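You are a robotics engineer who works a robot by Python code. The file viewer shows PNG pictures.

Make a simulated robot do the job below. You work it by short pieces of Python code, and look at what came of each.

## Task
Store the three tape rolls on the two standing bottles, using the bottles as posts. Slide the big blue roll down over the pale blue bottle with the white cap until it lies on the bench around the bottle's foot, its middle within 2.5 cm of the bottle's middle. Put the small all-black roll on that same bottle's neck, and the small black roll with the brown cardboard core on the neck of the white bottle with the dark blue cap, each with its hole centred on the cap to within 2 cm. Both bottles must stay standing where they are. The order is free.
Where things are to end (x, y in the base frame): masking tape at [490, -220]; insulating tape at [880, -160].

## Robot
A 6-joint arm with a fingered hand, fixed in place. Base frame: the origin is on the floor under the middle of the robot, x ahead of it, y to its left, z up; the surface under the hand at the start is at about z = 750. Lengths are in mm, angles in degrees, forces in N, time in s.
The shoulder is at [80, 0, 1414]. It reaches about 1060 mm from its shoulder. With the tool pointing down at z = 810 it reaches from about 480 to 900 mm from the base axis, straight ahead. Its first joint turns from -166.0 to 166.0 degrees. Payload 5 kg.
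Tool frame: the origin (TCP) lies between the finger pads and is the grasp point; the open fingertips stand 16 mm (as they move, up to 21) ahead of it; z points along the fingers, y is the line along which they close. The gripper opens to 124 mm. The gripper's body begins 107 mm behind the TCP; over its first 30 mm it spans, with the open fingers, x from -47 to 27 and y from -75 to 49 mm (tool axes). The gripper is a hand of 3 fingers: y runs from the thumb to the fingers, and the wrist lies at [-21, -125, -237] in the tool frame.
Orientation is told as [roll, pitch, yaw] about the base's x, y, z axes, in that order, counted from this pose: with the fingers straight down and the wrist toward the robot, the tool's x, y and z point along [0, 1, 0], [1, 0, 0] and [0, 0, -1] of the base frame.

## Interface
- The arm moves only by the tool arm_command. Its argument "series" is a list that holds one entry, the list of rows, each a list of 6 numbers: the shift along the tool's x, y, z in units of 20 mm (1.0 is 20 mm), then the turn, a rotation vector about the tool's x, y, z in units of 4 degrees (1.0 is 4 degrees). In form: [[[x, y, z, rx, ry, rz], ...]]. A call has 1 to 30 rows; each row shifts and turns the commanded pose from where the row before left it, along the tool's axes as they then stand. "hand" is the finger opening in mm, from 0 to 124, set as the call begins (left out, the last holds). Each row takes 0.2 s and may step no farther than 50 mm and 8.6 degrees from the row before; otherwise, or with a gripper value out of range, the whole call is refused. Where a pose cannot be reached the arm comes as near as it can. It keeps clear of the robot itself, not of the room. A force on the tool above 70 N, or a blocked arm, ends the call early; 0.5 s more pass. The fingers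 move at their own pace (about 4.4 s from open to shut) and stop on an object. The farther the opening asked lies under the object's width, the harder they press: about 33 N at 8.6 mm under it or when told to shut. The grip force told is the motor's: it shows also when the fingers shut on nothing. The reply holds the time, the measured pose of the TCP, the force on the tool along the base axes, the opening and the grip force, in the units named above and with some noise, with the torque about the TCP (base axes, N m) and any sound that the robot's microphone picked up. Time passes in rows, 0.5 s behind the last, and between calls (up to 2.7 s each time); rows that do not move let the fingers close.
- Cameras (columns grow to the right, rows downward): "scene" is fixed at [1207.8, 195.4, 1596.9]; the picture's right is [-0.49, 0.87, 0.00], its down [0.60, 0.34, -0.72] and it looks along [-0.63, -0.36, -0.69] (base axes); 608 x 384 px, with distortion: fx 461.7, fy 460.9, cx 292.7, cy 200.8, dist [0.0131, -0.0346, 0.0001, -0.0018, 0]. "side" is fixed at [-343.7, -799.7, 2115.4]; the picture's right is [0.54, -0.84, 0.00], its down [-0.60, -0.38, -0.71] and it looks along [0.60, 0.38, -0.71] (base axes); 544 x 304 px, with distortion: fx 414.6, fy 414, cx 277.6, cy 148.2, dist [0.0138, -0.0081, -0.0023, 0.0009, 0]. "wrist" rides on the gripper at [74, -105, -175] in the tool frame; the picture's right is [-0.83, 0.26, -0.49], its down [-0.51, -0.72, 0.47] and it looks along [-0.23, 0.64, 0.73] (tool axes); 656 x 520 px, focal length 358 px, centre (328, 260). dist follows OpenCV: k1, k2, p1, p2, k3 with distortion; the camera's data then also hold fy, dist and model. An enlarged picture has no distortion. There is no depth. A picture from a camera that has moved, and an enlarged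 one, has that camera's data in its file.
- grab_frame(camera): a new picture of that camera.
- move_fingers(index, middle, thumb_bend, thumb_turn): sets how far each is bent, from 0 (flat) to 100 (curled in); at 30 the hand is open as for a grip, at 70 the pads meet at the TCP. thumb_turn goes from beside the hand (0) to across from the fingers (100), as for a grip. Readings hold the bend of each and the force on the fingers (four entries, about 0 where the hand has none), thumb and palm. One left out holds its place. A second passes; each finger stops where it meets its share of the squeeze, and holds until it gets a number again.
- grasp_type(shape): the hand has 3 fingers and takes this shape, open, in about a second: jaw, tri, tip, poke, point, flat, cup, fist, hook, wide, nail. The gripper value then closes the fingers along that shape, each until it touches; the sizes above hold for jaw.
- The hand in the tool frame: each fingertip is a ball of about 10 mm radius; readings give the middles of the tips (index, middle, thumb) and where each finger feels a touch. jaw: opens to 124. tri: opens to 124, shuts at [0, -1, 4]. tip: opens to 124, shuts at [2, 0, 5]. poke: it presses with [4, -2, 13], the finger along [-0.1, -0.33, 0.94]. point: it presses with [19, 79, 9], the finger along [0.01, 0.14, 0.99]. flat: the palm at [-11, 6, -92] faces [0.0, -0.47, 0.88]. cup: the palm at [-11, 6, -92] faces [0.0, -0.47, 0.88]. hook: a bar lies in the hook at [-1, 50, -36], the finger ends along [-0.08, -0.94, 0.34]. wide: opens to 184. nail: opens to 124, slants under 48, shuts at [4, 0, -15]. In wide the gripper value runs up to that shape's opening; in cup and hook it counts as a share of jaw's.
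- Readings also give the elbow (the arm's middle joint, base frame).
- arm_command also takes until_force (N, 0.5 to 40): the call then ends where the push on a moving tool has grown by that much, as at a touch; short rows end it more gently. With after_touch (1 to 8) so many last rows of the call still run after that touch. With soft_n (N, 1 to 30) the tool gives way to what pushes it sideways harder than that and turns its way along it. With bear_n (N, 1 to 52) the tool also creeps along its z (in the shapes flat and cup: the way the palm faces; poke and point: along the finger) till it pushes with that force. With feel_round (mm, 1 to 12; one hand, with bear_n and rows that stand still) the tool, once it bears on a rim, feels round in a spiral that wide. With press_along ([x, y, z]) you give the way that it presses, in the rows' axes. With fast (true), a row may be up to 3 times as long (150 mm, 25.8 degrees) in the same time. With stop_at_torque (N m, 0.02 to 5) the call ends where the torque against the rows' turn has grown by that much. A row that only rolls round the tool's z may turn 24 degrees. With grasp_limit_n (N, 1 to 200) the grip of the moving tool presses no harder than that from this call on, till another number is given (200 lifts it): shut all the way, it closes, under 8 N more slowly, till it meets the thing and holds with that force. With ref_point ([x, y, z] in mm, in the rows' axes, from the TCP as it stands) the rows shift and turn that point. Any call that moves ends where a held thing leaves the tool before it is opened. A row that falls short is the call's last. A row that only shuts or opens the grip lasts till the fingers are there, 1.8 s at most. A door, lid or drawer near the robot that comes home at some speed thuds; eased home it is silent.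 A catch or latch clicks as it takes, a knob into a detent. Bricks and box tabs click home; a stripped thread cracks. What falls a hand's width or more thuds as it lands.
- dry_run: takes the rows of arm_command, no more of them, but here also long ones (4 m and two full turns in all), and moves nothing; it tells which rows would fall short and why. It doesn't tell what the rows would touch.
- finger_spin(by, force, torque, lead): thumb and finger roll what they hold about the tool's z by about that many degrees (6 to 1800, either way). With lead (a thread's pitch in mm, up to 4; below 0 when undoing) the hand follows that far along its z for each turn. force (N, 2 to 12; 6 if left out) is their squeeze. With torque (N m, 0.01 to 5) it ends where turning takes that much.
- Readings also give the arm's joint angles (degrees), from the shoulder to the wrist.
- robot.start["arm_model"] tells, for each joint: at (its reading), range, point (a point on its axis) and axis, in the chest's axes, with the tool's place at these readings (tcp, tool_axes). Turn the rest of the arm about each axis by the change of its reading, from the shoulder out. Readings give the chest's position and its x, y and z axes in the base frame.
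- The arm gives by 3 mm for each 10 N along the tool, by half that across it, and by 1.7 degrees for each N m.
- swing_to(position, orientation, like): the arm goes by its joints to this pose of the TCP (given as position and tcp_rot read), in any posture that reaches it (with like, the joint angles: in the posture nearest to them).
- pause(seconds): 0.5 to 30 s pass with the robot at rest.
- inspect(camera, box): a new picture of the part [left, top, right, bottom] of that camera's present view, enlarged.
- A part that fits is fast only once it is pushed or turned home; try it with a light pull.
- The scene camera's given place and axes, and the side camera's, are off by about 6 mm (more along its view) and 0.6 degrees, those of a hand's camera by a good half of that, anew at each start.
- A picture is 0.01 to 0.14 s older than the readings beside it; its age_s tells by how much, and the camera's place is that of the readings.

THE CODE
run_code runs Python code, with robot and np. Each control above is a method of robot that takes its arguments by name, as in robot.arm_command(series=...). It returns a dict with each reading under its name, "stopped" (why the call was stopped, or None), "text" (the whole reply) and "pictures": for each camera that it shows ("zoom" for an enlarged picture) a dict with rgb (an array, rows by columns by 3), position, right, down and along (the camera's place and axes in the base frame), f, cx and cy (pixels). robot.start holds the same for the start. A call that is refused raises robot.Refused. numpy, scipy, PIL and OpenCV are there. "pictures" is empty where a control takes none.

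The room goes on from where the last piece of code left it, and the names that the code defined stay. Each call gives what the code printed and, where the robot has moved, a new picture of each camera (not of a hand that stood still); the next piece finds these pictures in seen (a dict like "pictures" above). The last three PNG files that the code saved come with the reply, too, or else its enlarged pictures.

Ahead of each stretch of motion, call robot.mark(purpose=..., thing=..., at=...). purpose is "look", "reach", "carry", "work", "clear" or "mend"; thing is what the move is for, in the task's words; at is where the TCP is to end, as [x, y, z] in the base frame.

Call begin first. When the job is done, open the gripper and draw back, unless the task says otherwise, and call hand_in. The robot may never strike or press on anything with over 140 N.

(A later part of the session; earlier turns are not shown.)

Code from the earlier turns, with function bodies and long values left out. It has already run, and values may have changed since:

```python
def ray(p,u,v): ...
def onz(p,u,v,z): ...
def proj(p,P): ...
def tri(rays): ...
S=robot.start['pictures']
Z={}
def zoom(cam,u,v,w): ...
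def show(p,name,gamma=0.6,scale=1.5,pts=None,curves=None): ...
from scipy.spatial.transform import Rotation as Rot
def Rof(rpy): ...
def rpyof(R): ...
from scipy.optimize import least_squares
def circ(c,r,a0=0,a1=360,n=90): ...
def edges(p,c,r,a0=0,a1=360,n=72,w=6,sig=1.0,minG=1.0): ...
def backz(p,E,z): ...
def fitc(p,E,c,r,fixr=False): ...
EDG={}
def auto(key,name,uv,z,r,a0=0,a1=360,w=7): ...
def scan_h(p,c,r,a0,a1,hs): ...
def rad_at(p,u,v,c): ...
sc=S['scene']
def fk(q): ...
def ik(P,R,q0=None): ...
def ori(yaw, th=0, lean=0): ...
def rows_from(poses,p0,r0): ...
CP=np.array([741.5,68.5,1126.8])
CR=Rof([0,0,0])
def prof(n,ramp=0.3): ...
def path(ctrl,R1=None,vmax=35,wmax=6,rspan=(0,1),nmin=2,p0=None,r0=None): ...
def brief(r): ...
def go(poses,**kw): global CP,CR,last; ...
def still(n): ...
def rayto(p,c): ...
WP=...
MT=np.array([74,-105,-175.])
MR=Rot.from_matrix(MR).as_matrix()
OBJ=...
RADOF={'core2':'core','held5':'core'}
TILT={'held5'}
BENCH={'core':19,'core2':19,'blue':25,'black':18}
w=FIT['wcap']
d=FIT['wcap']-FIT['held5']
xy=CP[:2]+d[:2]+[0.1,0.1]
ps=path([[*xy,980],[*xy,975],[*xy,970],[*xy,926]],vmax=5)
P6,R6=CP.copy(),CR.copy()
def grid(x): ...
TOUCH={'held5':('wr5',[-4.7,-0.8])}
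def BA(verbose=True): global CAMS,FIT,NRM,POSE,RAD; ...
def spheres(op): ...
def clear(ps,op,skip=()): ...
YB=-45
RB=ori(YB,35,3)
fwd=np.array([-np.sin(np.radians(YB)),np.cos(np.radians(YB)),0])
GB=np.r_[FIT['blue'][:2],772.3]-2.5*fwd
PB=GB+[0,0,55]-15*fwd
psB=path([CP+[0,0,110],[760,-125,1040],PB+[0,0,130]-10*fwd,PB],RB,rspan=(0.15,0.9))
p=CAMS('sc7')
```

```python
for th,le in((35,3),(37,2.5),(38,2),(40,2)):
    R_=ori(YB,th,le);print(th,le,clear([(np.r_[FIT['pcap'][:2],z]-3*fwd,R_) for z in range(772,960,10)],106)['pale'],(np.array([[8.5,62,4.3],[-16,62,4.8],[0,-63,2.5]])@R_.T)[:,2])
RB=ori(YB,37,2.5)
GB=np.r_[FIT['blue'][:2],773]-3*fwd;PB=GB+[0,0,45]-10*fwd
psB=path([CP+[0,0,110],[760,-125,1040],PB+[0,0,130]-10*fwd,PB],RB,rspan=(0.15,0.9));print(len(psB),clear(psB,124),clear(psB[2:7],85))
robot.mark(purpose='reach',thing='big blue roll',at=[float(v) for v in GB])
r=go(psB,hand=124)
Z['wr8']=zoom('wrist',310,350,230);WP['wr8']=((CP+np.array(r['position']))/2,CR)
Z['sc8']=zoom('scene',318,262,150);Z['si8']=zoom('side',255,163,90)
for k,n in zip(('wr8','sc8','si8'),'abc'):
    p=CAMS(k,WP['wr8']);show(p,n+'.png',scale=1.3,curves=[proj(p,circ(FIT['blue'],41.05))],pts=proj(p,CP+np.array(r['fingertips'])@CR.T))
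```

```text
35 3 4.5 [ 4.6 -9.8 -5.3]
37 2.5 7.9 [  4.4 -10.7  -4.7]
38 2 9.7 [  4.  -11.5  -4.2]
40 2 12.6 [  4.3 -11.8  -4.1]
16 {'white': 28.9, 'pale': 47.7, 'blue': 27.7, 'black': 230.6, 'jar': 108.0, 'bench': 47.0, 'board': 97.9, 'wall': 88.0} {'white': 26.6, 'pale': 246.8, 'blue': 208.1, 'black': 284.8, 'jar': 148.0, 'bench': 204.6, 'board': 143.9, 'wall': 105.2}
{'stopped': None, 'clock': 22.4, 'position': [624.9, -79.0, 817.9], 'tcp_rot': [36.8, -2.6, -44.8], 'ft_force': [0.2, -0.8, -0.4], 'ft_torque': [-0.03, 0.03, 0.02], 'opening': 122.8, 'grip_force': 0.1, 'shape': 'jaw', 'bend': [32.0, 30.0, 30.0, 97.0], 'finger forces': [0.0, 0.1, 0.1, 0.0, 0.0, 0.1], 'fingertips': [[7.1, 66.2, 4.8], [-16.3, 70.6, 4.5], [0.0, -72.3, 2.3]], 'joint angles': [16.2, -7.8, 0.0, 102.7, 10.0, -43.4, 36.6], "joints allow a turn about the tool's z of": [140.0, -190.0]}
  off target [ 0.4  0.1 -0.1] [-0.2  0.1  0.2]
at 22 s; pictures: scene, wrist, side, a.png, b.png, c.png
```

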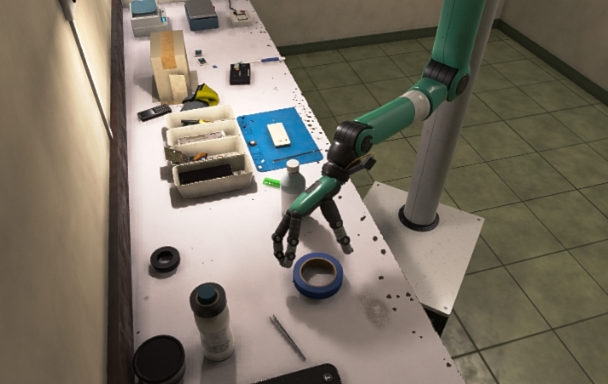

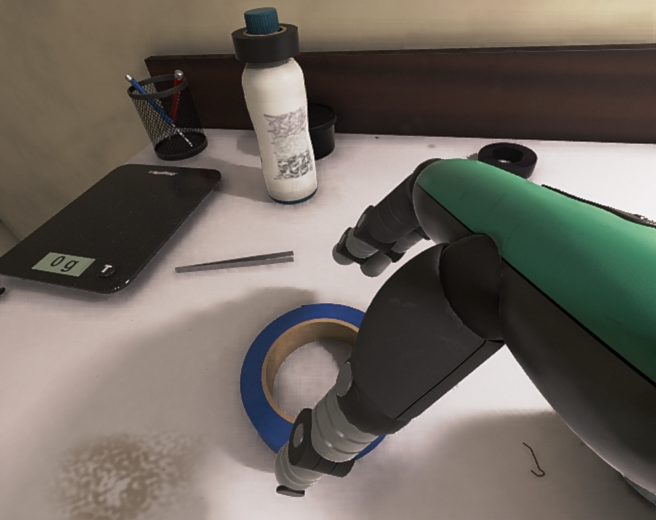

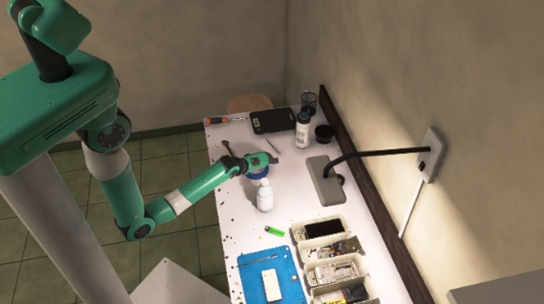

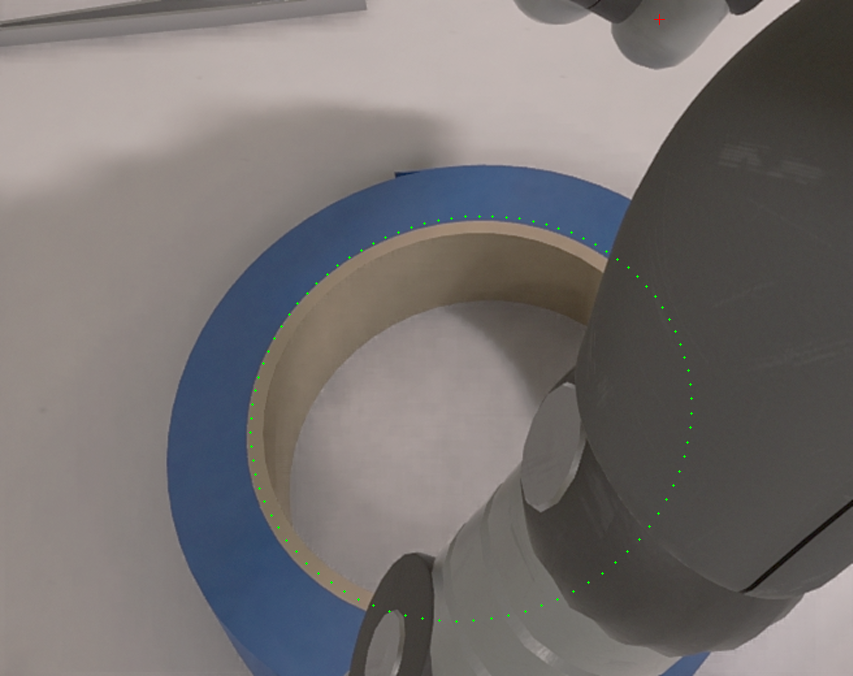

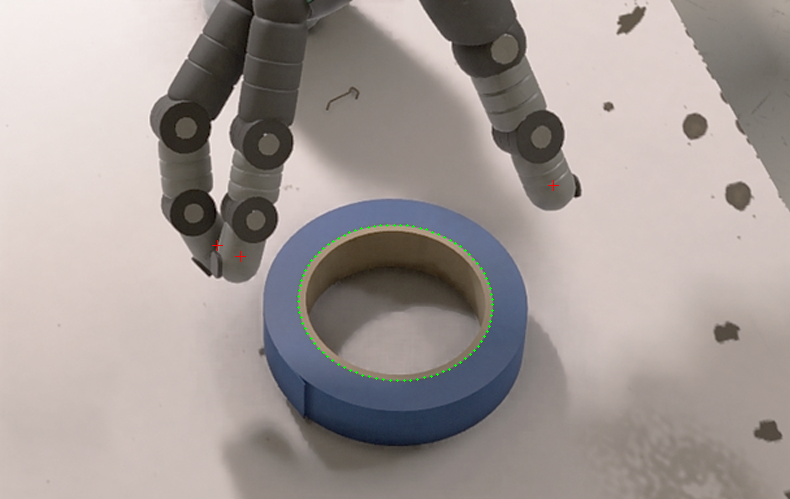

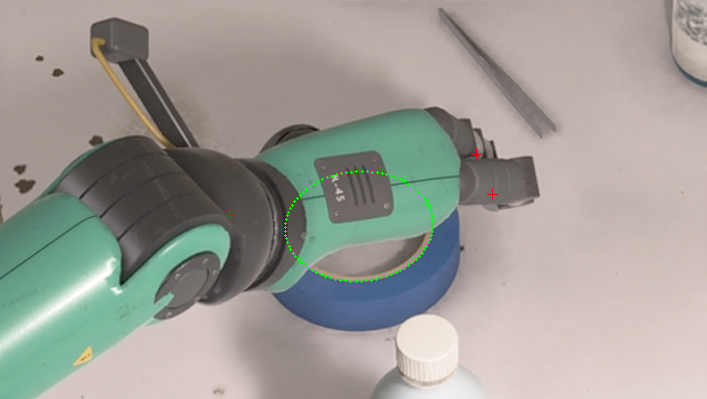

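```python
def addc(key,name,c,r_,a0=0,a1=360,w=6,PR=None):
    p=CAMS(key,PR);c=np.array(c,float)
    for ww in (w,3):
        E=edges(p,c,r_,a0,a1,w=ww);c,r_,res=fitc(p,E,c,r_)
    ok=abs(res)<0.5;EDG[(key,name)]=E[ok];print(key,name,c,'D %.1f'%(2*r_),ok.sum(),'rms %.2f'%res[ok].std())
addc('wr8','blue_m',FIT['blue'],41.05,-55,110,PR=WP['wr8'])
Z['wr8_black']=zoom('wrist',507,158,90);addc('wr8_black','black_i',FIT['black'],18.9,w=12,PR=WP['wr8'])
BA()
yh=np.array([np.cos(np.radians(YB)),np.sin(np.radians(YB)),0])
dP=POSE['wr8'][0]-CP
GB=np.r_[FIT['blue'][:2],773.2]-3*fwd+2.3*yh-dP*[1,1,0];print(GB)
r=go(path([GB+[0,0,22],GB],vmax=6),until_force=2.5,hand=124)
Z['wr9']=zoom('wrist',330,335,250);WP['wr9']=((CP+np.array(r['position']))/2,CR)
Z['sc9']=zoom('scene',318,268,130);Z['si9']=zoom('side',255,163,90)
for k,n in zip(('wr9','sc9','si9'),'abc'):
    p=CAMS(k,WP['wr9']);show(p,n+'.png',scale=1.3,curves=[proj(p,circ(FIT['blue'],41.05))],pts=proj(p,CP+np.array(r['fingertips'])@CR.T))
```

```text
wr8 blue_m [633.2 -68.7 774.6] D 82.0 72 rms 0.03
wr8_black black_i [ 760.9 -399.9  767.4] D 37.8 67 rms 0.06
cost 25.601848689704795
scene [4.1, 0.67, 1.11, -0.24, -0.2, -0.13]
side [-1.08, 3.07, 1.18, -0.17, 0.24, -0.26]
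wrist [1.95, -3.29, -0.23, -0.32, -0.08, 0.12]
wr [-0.07, -0.01, -0.01, -0.0, 0.02, 0.01]
wr1 [-0.02, 0.13, -0.23, 0.01, 0.01, 0.0]
wr3 [-0.17, 0.14, 0.54, -0.02, -0.04, -0.13]
wr5 [-0.05, 0.16, -0.45, -0.04, -0.06, 0.05]
wr8 [0.27, -0.46, 0.12, -0.02, -0.01, 0.06]
ocore [680.04, 189.83, 768.69]
ocore2 [660.59, 109.99, 768.74]
oheld5 [881.08, -159.9, 984.42]
oblue [633.84, -69.33, 774.99]
oblack [762.42, -401.08, 767.62]
opcap [484.58, -217.07, 921.0]
owcap [880.9, -162.66, 941.22]
theld5 [0.54, 0.5]
bench [749.76]
[632.9 -72.7 773.2]
{'stopped': None, 'clock': 25.1, 'position': [632.9, -73.1, 772.9], 'tcp_rot': [36.8, -2.6, -44.8], 'ft_force': [-0.7, -0.1, -0.2], 'ft_torque': [0.01, 0.0, 0.0], 'opening': 122.8, 'grip_force': 0.1, 'shape': 'jaw', 'bend': [32.0, 30.0, 30.0, 97.0], 'finger forces': [0.0, 0.0, 0.0, 0.1, 0.0, 0.0], 'fingertips': [[7.1, 66.2, 4.8], [-16.3, 70.6, 4.5], [0.0, -72.3, 2.3]], 'joint angles': [14.9, -6.6, 0.0, 94.6, 9.8, -36.4, 36.8], "joints allow a turn about the tool's z of": [150.0, -10.0]}
  off target [ 0.  -0.4 -0.3] [-0.2  0.1  0.2]
at 25 s; pictures: scene, wrist, side, a.png, b.png, c.png
```

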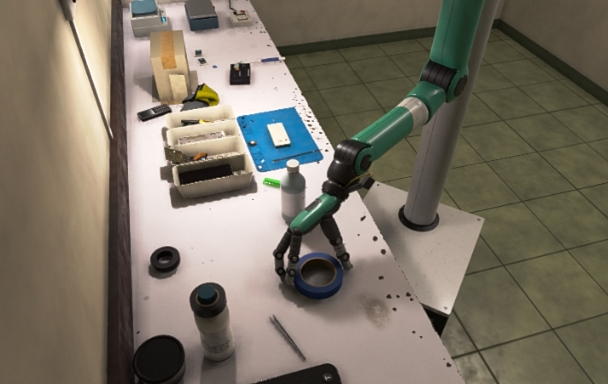

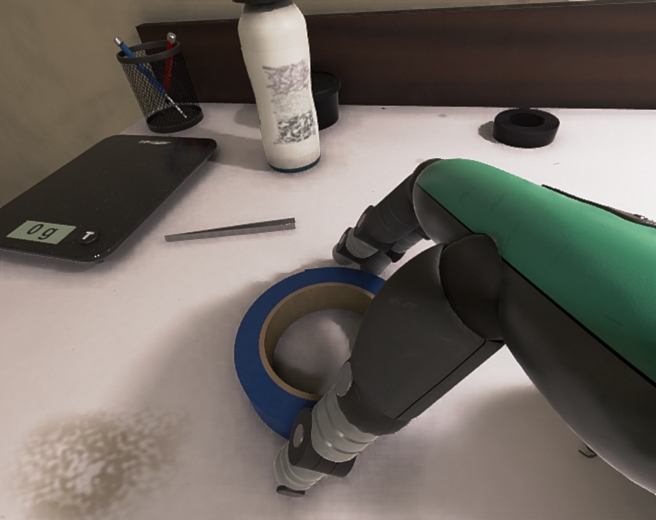

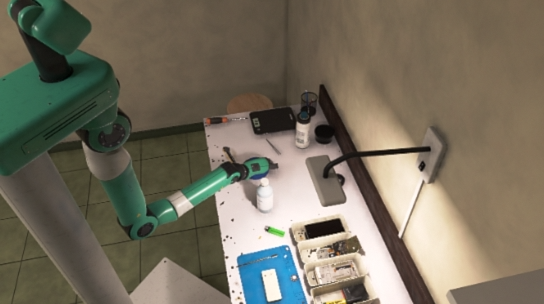

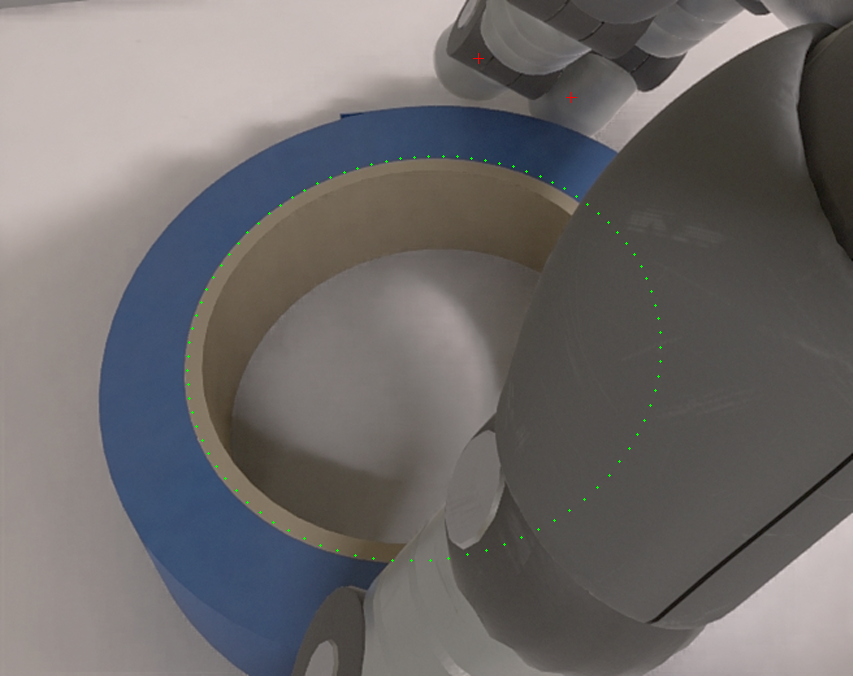

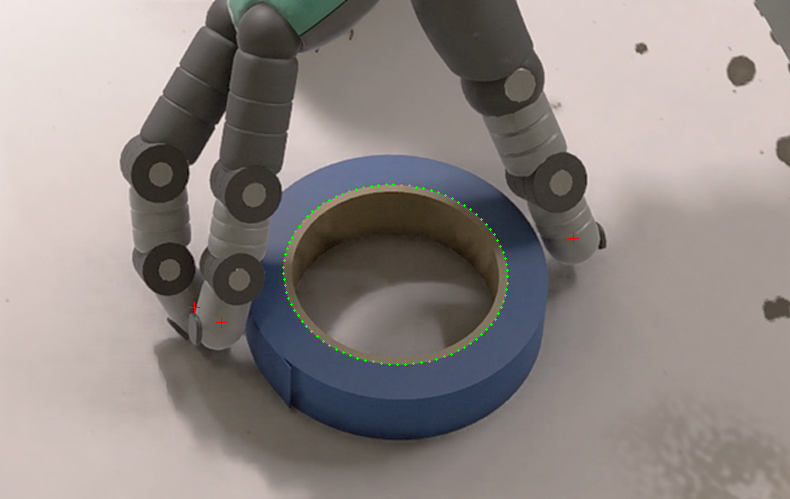

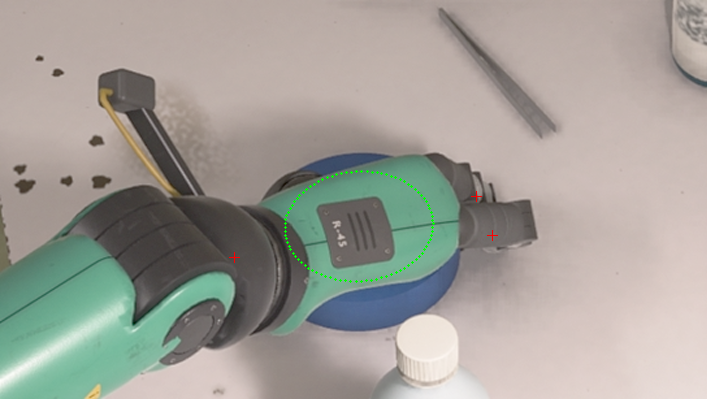

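```python
addc('wr9','blue_m',FIT['blue'],41.05,-55,120,PR=WP['wr9'])
ps=path([CP-1.0*yh-[0,0,0.9]]);ps+=[ps[-1]]*3
r=go(ps,hand=92,grasp_limit_n=14)
Z['wr10']=zoom('wrist',330,335,250);WP['wr10']=((CP+np.array(r['position']))/2,CR)
Z['sc10']=zoom('scene',318,268,130)
for k,n in zip(('wr10','sc10'),'abc'):
    p=CAMS(k,WP['wr10']);show(p,n+'.png',scale=1.3,curves=[proj(p,circ(FIT['blue'],41.05))],pts=proj(p,CP+np.array(r['fingertips'])@CR.T))
print([None if t is None else CP+CR@np.array(t) for t in r.get('touch',[])])
```

```text
wr9 blue_m [633.9 -68.5 775. ] D 81.8 72 rms 0.03
{'stopped': None, 'clock': 26.9, 'position': [631.7, -73.0, 772.3], 'tcp_rot': [36.9, -2.8, -44.8], 'ft_force': [1.0, -0.5, 1.6], 'mean force': [0.8, -0.54, 2.12], 'ft_torque': [-0.09, -0.08, 0.03], 'opening': 111.3, 'grip_force': 13.3, 'shape': 'jaw', 'bend': [34.0, 36.0, 34.0, 98.0], 'finger forces': [6.8, 4.6, 0.0, 0.1, 9.8, 0.1], 'fingertips': [[9.6, 64.2, 5.8], [-16.1, 61.4, 5.4], [-0.3, -62.7, 5.2]], 'touch': [[6.5, 57.2, 4.6], [-15.5, 56.8, 8.8], [1.7, -54.0, 4.5]], 'joint angles': [14.8, -6.7, 0.0, 94.6, 9.6, -36.0, 36.9], "joints allow a turn about the tool's z of": [150.0, -10.0]}
  off target [-0.5 -1.  -0. ] [-0.3 -0.1  0.2]
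[array([ 678.2, -106.7,  775. ]), array([ 667.8, -117.6,  758.4]), array([597. , -31. , 767.4])]
at 27 s; pictures: scene, wrist, side, a.png, b.png
```

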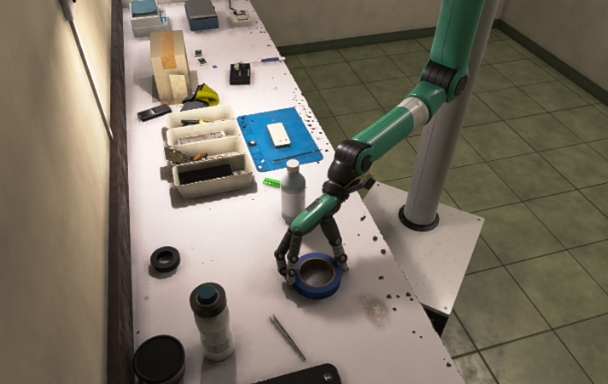

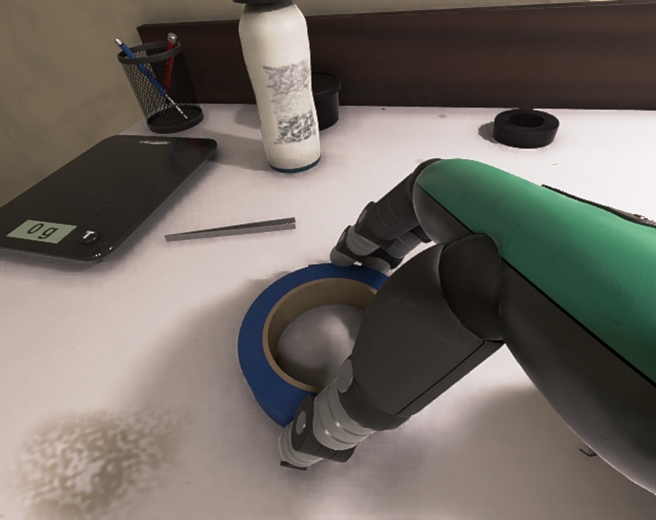

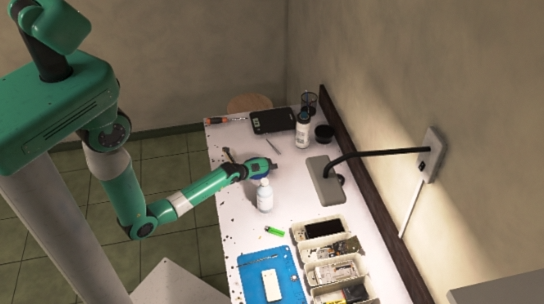

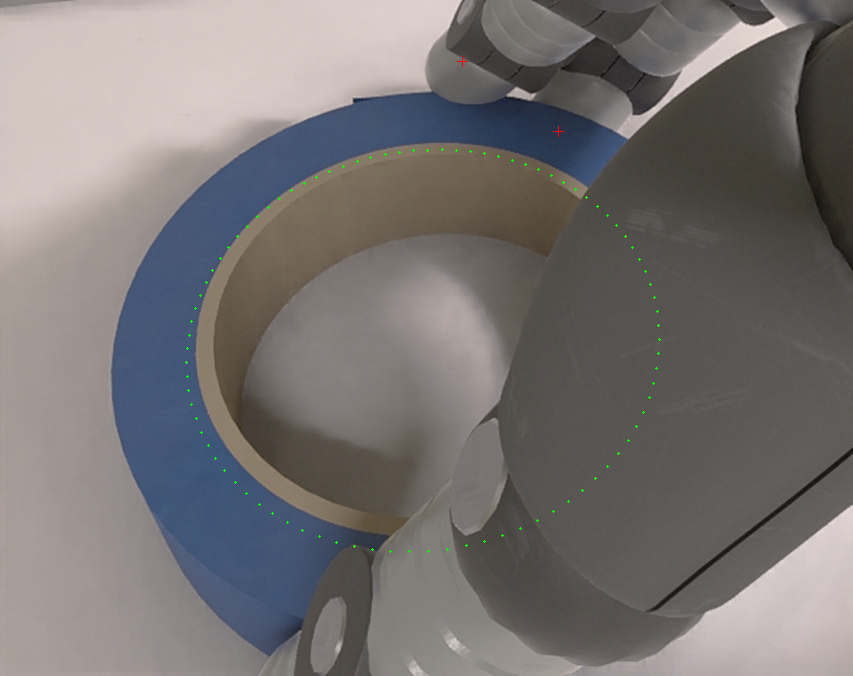

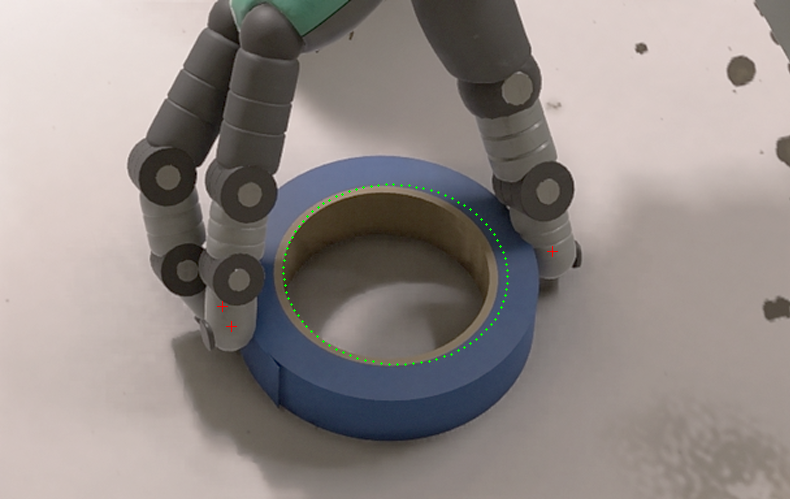

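```python
robot.mark(purpose='carry',thing='big blue roll',at=[482,-219,773])
r=go(path([CP+[0,0,45]],vmax=16))
Z['wr11']=zoom('wrist',330,335,250);WP['wr11']=((CP+np.array(r['position']))/2,CR)
Z['sc11']=zoom('scene',318,258,130)
cb=FIT['blue']+3.6*yh+[0,0,44.5]
for k,n in zip(('wr11','sc11'),'abc'):
    p=CAMS(k,WP['wr11']);show(p,n+'.png',scale=1.3,curves=[proj(p,circ(cb,41.05))],pts=proj(p,CP+np.array(r['fingertips'])@CR.T))
```

```text
{'stopped': None, 'clock': 28.2, 'position': [631.7, -72.6, 816.6], 'tcp_rot': [36.7, -2.6, -44.8], 'ft_force': [-0.1, -0.2, -0.3], 'ft_torque': [-0.04, 0.01, 0.04], 'opening': 111.0, 'grip_force': 14.0, 'shape': 'jaw', 'bend': [34.0, 36.0, 34.0, 98.0], 'finger forces': [6.0, 3.5, 0.0, 0.0, 10.1, 0.0], 'fingertips': [[9.6, 64.2, 5.8], [-16.1, 61.4, 5.4], [0.5, -62.8, 5.4]], 'touch': [[6.3, 57.3, 4.8], [-14.1, 54.9, 6.7], [1.0, -53.7, 3.1]], 'joint angles': [14.9, -7.2, 0.0, 102.1, 8.4, -43.2, 38.5], "joints allow a turn about the tool's z of": [140.0, -190.0]}
  off target [-0.5 -0.6 -0.7] [-0.3  0.1  0.2]
at 28 s; pictures: scene, wrist, side, a.png, b.png
```

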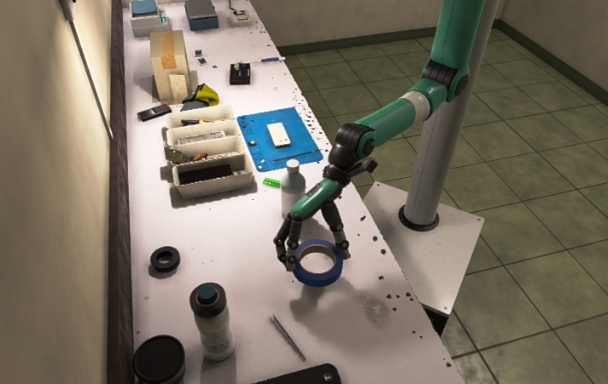

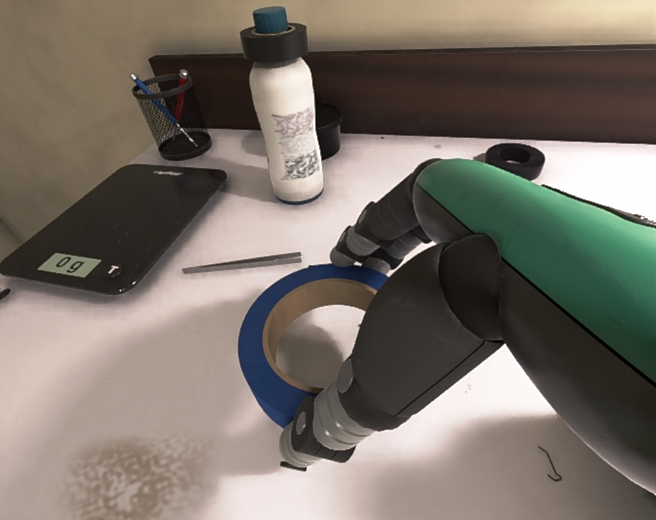

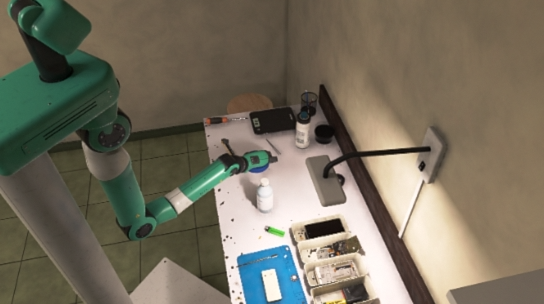

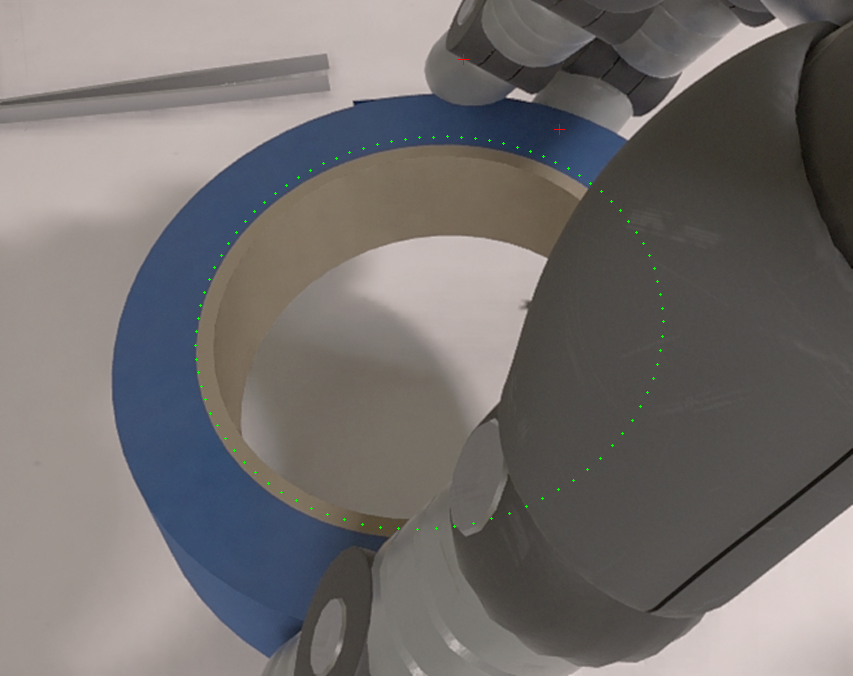

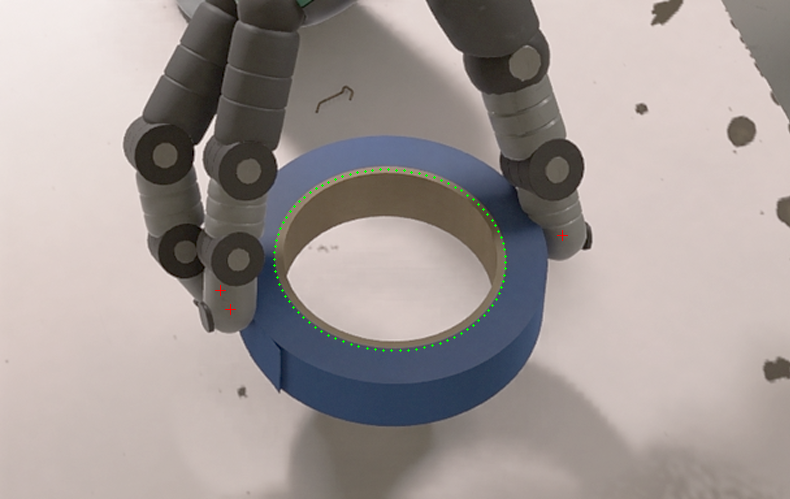

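```python
OBJ['held11']=list(cb);RADOF['held11']='blue';TILT.add('held11')
addc('wr11','held11_m',cb+[-1,1,0],41.05,-55,120,w=4,PR=WP['wr11']);addc('sc11','held11_m',cb+[-.7,.3,0],41.05,w=3)
addc('wr11','held11_o',cb+[-1,1,0],55.95,-20,90,w=6,PR=WP['wr11'])
BA(False);off=FIT['held11']-CP;print('offset',off,off@fwd,off@yh,'tilt',np.degrees(NRM['held11'][:2]),FIT['pcap'])
T=FIT['pcap']-off-1.0*fwd
ps=path([CP+[0,0,150],[560,-145,1030],[T[0]-8,T[1]-8,1025],[T[0],T[1],985],[T[0],T[1],922]],vmax=28)
def ringclear(ps,off,ri,ro,h,c,rc,top):
    m=1e9
    for (a,_),(b,_) in zip(ps[:-1],ps[1:]):
        for s in np.linspace(0,1,10):
            q=a*(1-s)+b*s+off;d=np.hypot(*(q[:2]-c[:2]));g=max(d-ro-rc,ri-d-rc);v=q[2]-h-top
            m=min(m,np.hypot(g,v) if g>0 and v>0 else max(g,v))
    return m
print(len(ps),clear(ps,108,skip=('blue',)),ringclear(ps,off,38,56,25,FIT['pcap'],15,921));print(np.array([p for p,_ in ps]))
dn=[(np.array([T[0],T[1],z]),CR) for z in(880,840,800,770)]
print(robot.dry_run(series=[rows_from(ps+dn,CP,CR)])['text'],clear(dn,108,skip=('blue',)))
q=np.array(last['joint angles'])
for p,R in ps[::3]+dn:
    q,e=ik(p,R,q);pts=fk(q)[2];print(q,pts[3],pts[5])
```

```text
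wr11 held11_m [634.8 -71.  819.5] D 81.5 72 rms 0.04
sc11 held11_m [635.1 -72.5 819.5] D 82.4 72 rms 0.14
wr11 held11_o [634.7 -70.8 819.5] D 110.8 69 rms 0.07
offset [ 3.2 -0.1  2.7] 2.1899031252792986 2.2867935974285833 tilt [ 0.6 -0. ] [ 484.8 -216.6  921.5]
18 {'white': 158.5, 'pale': 35.8, 'black': 237.6, 'jar': 249.9, 'bench': 49.9, 'board': 313.7, 'wall': 333.7} 21.883483285390625
[[ 632.2  -72.   821.2]
 [ 631.9  -72.3  832.7]
 [ 630.6  -73.5  850.6]
 [ 627.6  -76.5  873.3]
 [ 622.   -82.2  898.2]
 [ 613.5  -90.6  922.6]
 [ 602.4 -101.5  944.7]
 [ 588.8 -114.7  964.1]
 [ 573.2 -129.9  980.1]
 [ 555.8 -146.7  992.4]
 [ 537.1 -164.6 1000.3]
 [ 517.5 -183.2 1002.5]
 [ 498.5 -201.1  996.1]
 [ 485.3 -213.3  977.7]
 [ 481.3 -217.   955.4]
 [ 480.8 -217.3  937.4]
 [ 480.9 -217.3  925.9]
 [ 480.9 -217.2  922. ]]
every row is in reach
fingertips at the last pose, as now bent (base frame): [[534.0, -256.0, 773.0], [518.0, -269.0, 759.0], [439.0, -172.0, 763.0]] {'white': 317.9, 'pale': 7.3, 'black': 222.3, 'jar': 381.3, 'bench': -1.3, 'board': 317.9, 'wall': 337.9}
[ 14.8  -7.2   0.  102.6   8.3 -43.6  39. ] [ 67.7   3.3 997.1] [425.4 -91.5 992.3]
[ 15.7  -7.2   0.  110.7   8.2 -51.7  39.3] [ 67.6   3.5 997.1] [ 420.9  -96.  1044.4]
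[ 21.   -7.2   0.  122.   11.7 -63.8  35.9] [ 68.4   4.5 997.1] [ 395.7 -121.  1115.8]
[ 31.7  -7.4   0.  130.3  19.6 -74.   28.5] [ 67.8   7.5 997.1] [ 349.1 -166.2 1163.5]
[ 46.2  -8.6   0.  132.1  30.1 -79.6  17.5] [ 64.   16.7 997.5] [ 291.8 -220.6 1167.2]
[ 50.7 -12.    0.  125.3  34.4 -73.1   8.5] [ 49.9  36.8 999.6] [ 274.1 -236.8 1108.5]
[ 50.6 -13.8   0.  117.7  36.4 -65.5   2.7] [  41.6   46.8 1001.3] [ 274.2 -236.7 1051.1]
[ 50.6 -14.3   0.  111.8  38.4 -60.5  -1.6] [  39.6   49.3 1001.8] [ 274.2 -236.7 1011.1]
[ 50.6 -14.1   0.  105.5  40.8 -55.7  -6.2] [  40.3   48.4 1001.6] [ 274.2 -236.7  971.1]
[ 50.6 -13.6   0.  100.4  43.1 -52.3 -10. ] [  42.6   45.6 1001.1] [ 274.2 -236.7  941.1]
at 28 s; pictures: scene, wrist, side
```

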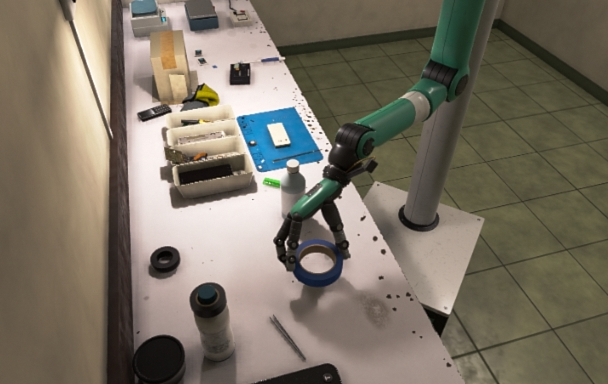

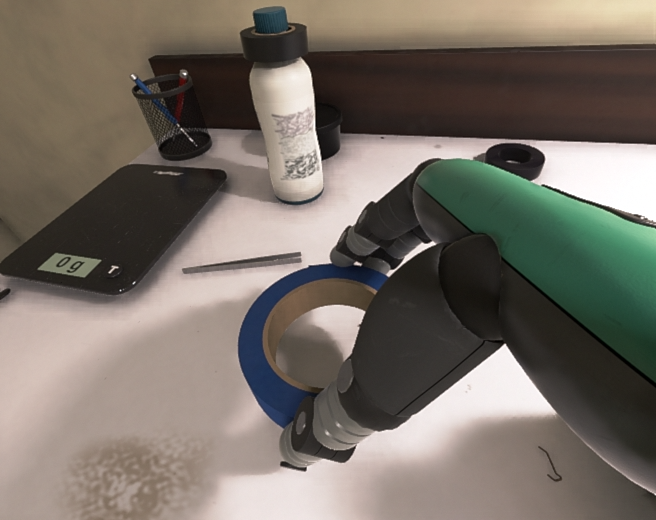

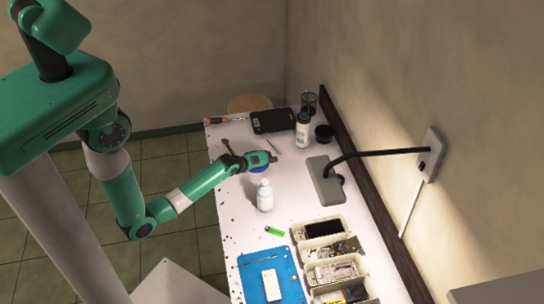

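```python
ps=path([CP+[0,0,150],[560,-145,1015],[T[0]-8,T[1]-8,1015],[T[0],T[1],985],[T[0],T[1],924]],vmax=28)
assert ringclear(ps,off,38,56,25,FIT['pcap'],15,921)>18
robot.mark(purpose='carry',thing='big blue roll',at=[float(T[0]),float(T[1]),773])
r=go(ps)
Z['wr12']=zoom('wrist',330,335,250);WP['wr12']=((CP+np.array(r['position']))/2,CR)
Z['sc12']=zoom('scene',293,168,110);Z['si12']=zoom('side',264,183,70)
for k,n in zip(('wr12','sc12','si12'),'abc'):
    p=CAMS(k,WP['wr12']);show(p,n+'.png',scale=1.3,curves=[proj(p,circ(CP+off,41.05)),proj(p,circ(FIT['pcap'],14.4))])
```

```text
{'stopped': None, 'clock': 31.8, 'position': [480.8, -219.3, 923.6], 'tcp_rot': [36.8, -2.6, -44.8], 'ft_force': [0.1, -0.1, -1.6], 'ft_torque': [0.0, 0.01, -0.01], 'opening': 112.3, 'grip_force': 13.8, 'shape': 'jaw', 'bend': [34.0, 37.0, 34.0, 98.0], 'finger forces': [5.7, 3.7, 0.1, 0.0, 9.3, 0.1], 'fingertips': [[8.0, 63.2, 6.7], [-14.4, 60.7, 6.0], [-0.1, -63.8, 4.9]], 'touch': [[6.3, 56.2, 6.0], [-14.2, 54.1, 6.3], [1.3, -54.6, 3.3]], 'joint angles': [50.8, -12.5, 0.0, 123.5, 34.9, -71.4, 6.7], "joints allow a turn about the tool's z of": [70.0, -110.0]}
  off target [-0.1 -2.1 -0.4] [-0.2  0.1  0.2]
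at 32 s; pictures: scene, wrist, side, a.png, b.png, c.png
```

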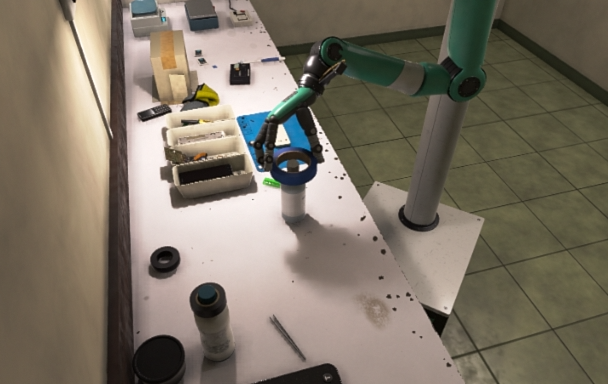

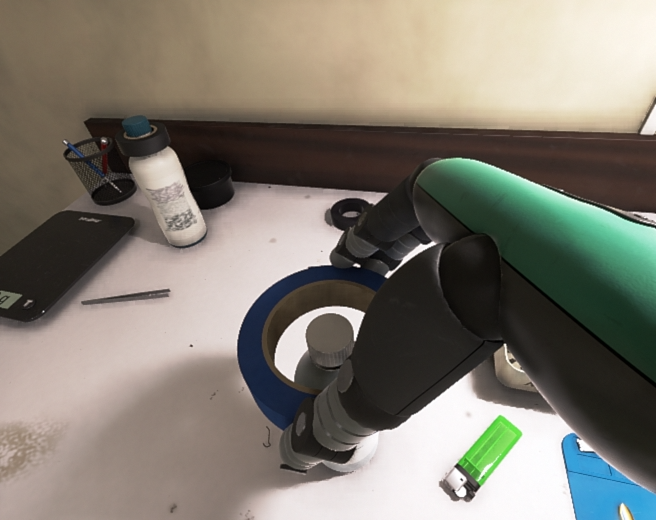

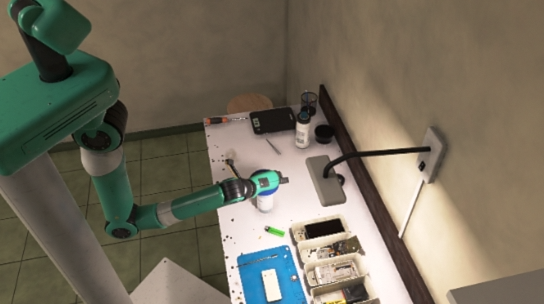

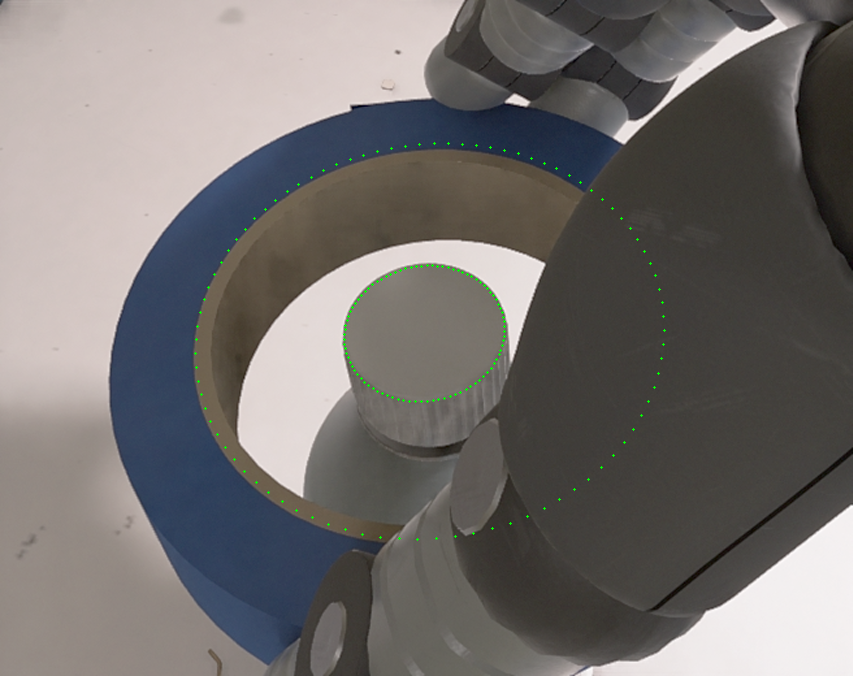

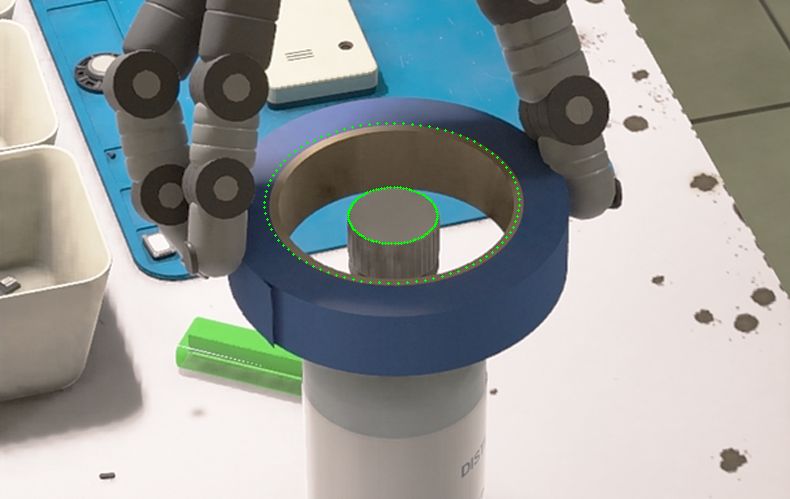

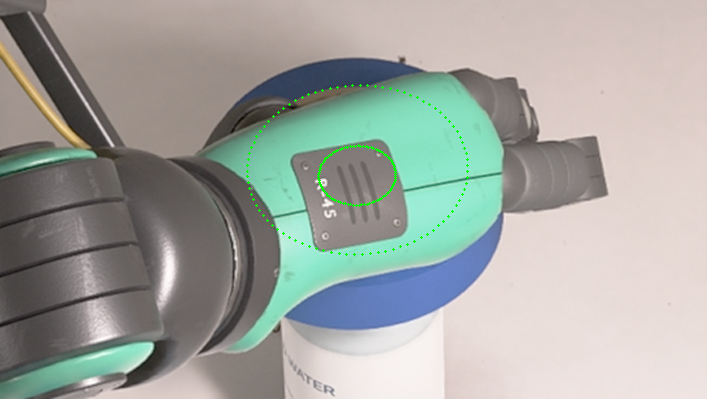

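```python
OBJ['held12']=list(CP+off);RADOF['held12']='blue';TILT.add('held12')
addc('wr12','held12_m',CP+off+[-.7,.7,-.5],41.05,-55,120,w=4,PR=WP['wr12']);addc('sc12','held12_m',CP+off+[-.3,.3,-.3],41.05,w=3)
addc('wr12','held12_o',CP+off+[-.7,.7,-.5],55.95,-20,90,w=6,PR=WP['wr12']);addc('wr12','pcap',FIT['pcap'],14.4,w=4,PR=WP['wr12'])
BA(False);d=FIT['pcap']-FIT['held12'];print(d,d@fwd,d@yh,np.degrees(NRM['held12'][:2]),FIT['pcap'])
assert np.hypot(*d[:2])<4
xy=CP[:2]+(d-1.0*fwd)[:2]
ps=path([[*xy,915],[*xy,900],[*xy,772.3]],vmax=9);print(len(ps))
r=go(ps,until_force=2)
Z['wr13']=zoom('wrist',330,300,330);WP13=((CP+np.array(r['position']))/2,CR)
Z['sc13']=zoom('scene',293,195,140);Z['si13']=zoom('side',260,198,100)
for k,n in zip(('wr13','sc13','si13'),'abc'):
    p=CAMS(k,WP13);show(p,n+'.png',scale=1.3,curves=[proj(p,circ([*FIT['pcap'][:2],775],41.05)),proj(p,circ(FIT['pcap'],14.4))])
```

```text
wr12 held12_m [ 483.8 -216.3  926.2] D 81.4 72 rms 0.05
sc12 held12_m [ 483.8 -215.9  926.4] D 82.2 72 rms 0.18
wr12 held12_o [ 483.9 -216.   926.2] D 110.4 68 rms 0.03
wr12 pcap [ 485.2 -216.8  921.5] D 29.3 66 rms 0.18
[ 1.4 -0.3 -4.5] 0.7563794213674573 1.1817680449232197 [ 0.4 -0.3] [ 484.9 -216.6  921.5]
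22
{'stopped': "stopped in row 22: the force on the tool changed by as much as was asked; the commanded pose now lies on the row's line, as far along as the tool got", 'clock': 39.2, 'position': [482.5, -217.8, 773.2], 'tcp_rot': [36.8, -2.7, -44.9], 'ft_force': [-0.5, 0.9, -0.1], 'ft_torque': [-0.07, -0.06, 0.04], 'opening': 109.9, 'grip_force': 13.8, 'shape': 'jaw', 'bend': [35.0, 37.0, 35.0, 98.0], 'finger forces': [6.2, 4.3, 0.0, 0.0, 9.8, 0.0], 'fingertips': [[8.0, 63.2, 6.7], [-14.4, 60.7, 6.0], [0.5, -64.3, 4.7]], 'touch': [[6.8, 55.7, 5.5], [-14.6, 55.6, 8.2], [0.0, -55.5, 5.3]], 'joint angles': [50.7, -13.5, 0.0, 100.9, 42.8, -52.7, -9.9], "joints allow a turn about the tool's z of": [120.0, -130.0], 'stopped in row 22': "the force on the tool changed by as much as was asked; the commanded pose now lies on the row's line, as far along as the tool got"}
  off target [0.9 0.4 0.9] [-0.3 -0.   0.1]
at 39 s; pictures: scene, wrist, side, a.png, b.png, c.png
```

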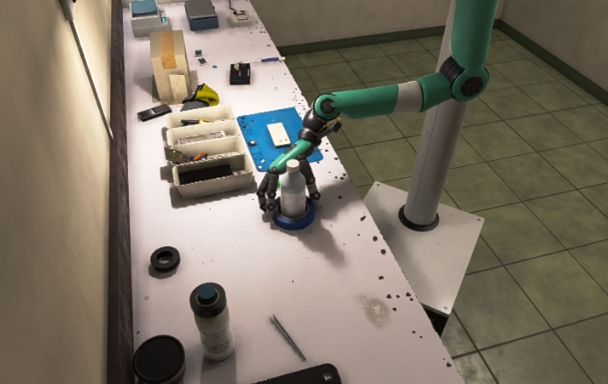

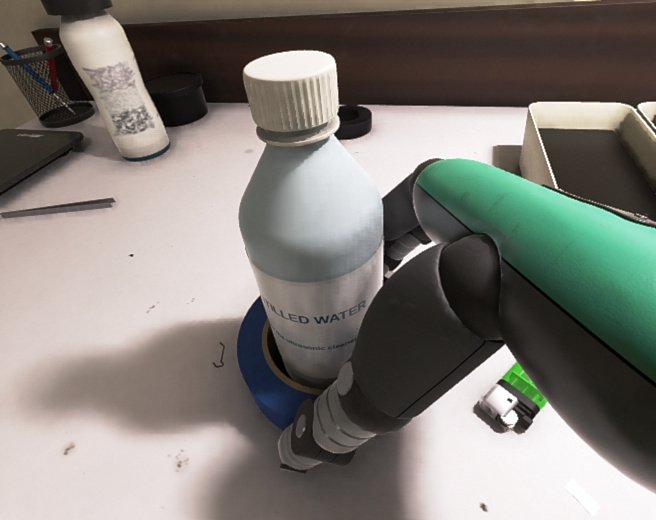

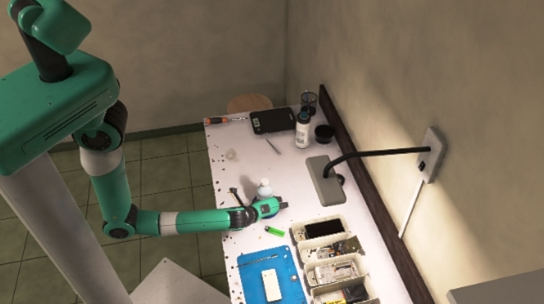

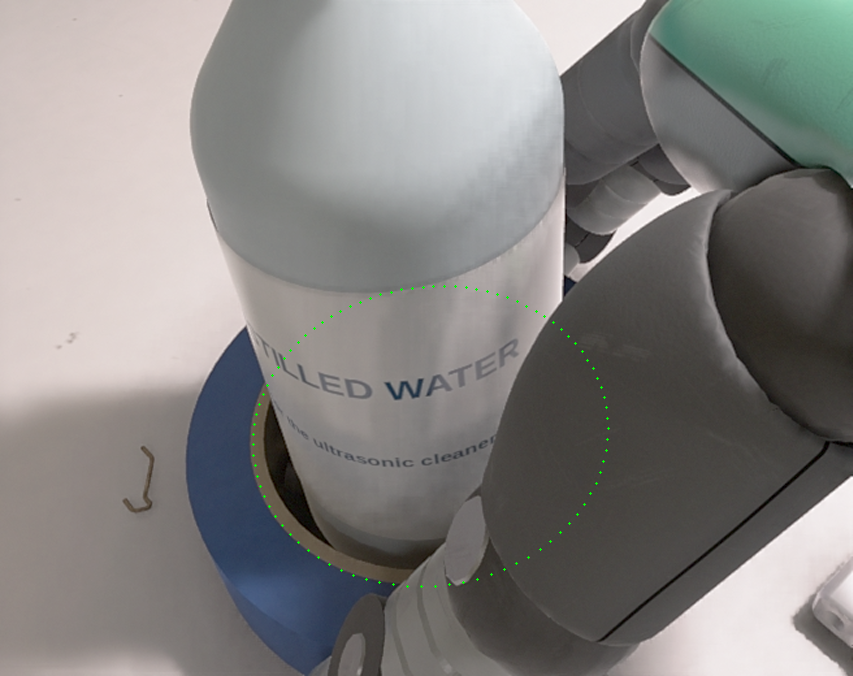

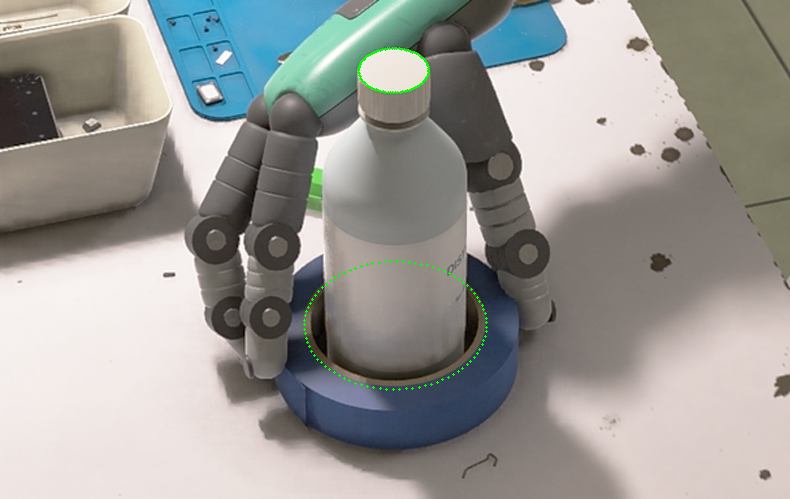

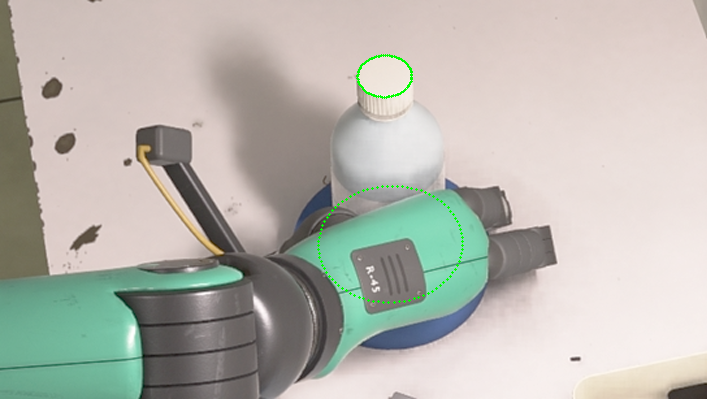

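```python
CP=np.array([*xy,772.8]);CR=RB
Z['wr13_cap']=zoom('wrist',297,125,190)
tp=np.array([[8.2,38,5],[-16,38,5.6],[0,-40,3.5]]);res=[]
SH=np.array([80,0,1413.7])
for yaw in list(range(-115,35,5)):
    best=None
    for th in range(-24,25,2):
        for le in(0,1,2,3,4,5):
            R_=ori(yaw,th,le);h=(tp@R_.T)[:,2]
            c_=R_@np.array([-3,-1,4.5]);P_=np.r_[FIT['black'][:2]-c_[:2],762.3-h.min()]
            dist=np.linalg.norm(P_+R_@[-21.4,-124.8,-237.4]-SH)
            if dist>779: continue
            if best is None or np.ptp(h)<best[0]:
                cl=clear([(P_,R_)],84)['board']
                if cl>8: best=(round(np.ptp(h),1),th,le,round(dist),cl,h-h.min())
    print(yaw,best)
p=CAMS('wr13_cap',WP13);pc=FIT['pcap']
show(p,'a.png',scale=1.3,curves=[proj(p,circ(pc,14.4)),proj(p,circ(pc-[0,0,33],18.9))])
```

```text
-115 None
-110 None
-105 None
-100 (np.float64(10.4), 24, 3, 779, 24.0, array([10.4,  0. ,  4.3]))
-95 (np.float64(8.8), 20, 0, 778, 17.6, array([8.8, 0. , 7.4]))
-90 (np.float64(8.0), 18, 0, 777, 11.8, array([8. , 0. , 6.9]))
-85 (np.float64(7.2), 16, 2, 776, 8.1, array([7.2, 0. , 3.7]))
-80 (np.float64(8.8), 20, 4, 764, 8.2, array([8.8, 0. , 2. ]))
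-75 None
-70 None
-65 None
-60 None
-55 None
-50 None
-45 None
-40 None
-35 None
-30 None
-25 None
-20 None
-15 None
-10 (np.float64(8.5), -22, 3, 767, 8.1, array([0. , 8.5, 0.4]))
-5 (np.float64(5.9), -14, 3, 774, 8.7, array([0.6, 5.9, 0. ]))
0 (np.float64(5.3), -14, 2, 778, 11.8, array([0. , 5.3, 0.7]))
5 (np.float64(6.1), -16, 2, 777, 16.2, array([0. , 6.1, 1. ]))
10 (np.float64(6.9), -18, 0, 779, 20.3, array([0. , 6.9, 4. ]))
15 (np.float64(7.7), -20, 0, 778, 25.4, array([0. , 7.7, 4.2]))
20 (np.float64(8.5), -22, 3, 777, 31.3, array([0. , 8.5, 0.4]))
25 (np.float64(9.3), -24, 3, 778, 35.5, array([0. , 9.3, 0.6]))
30 None
at 39 s; pictures: a.png
```

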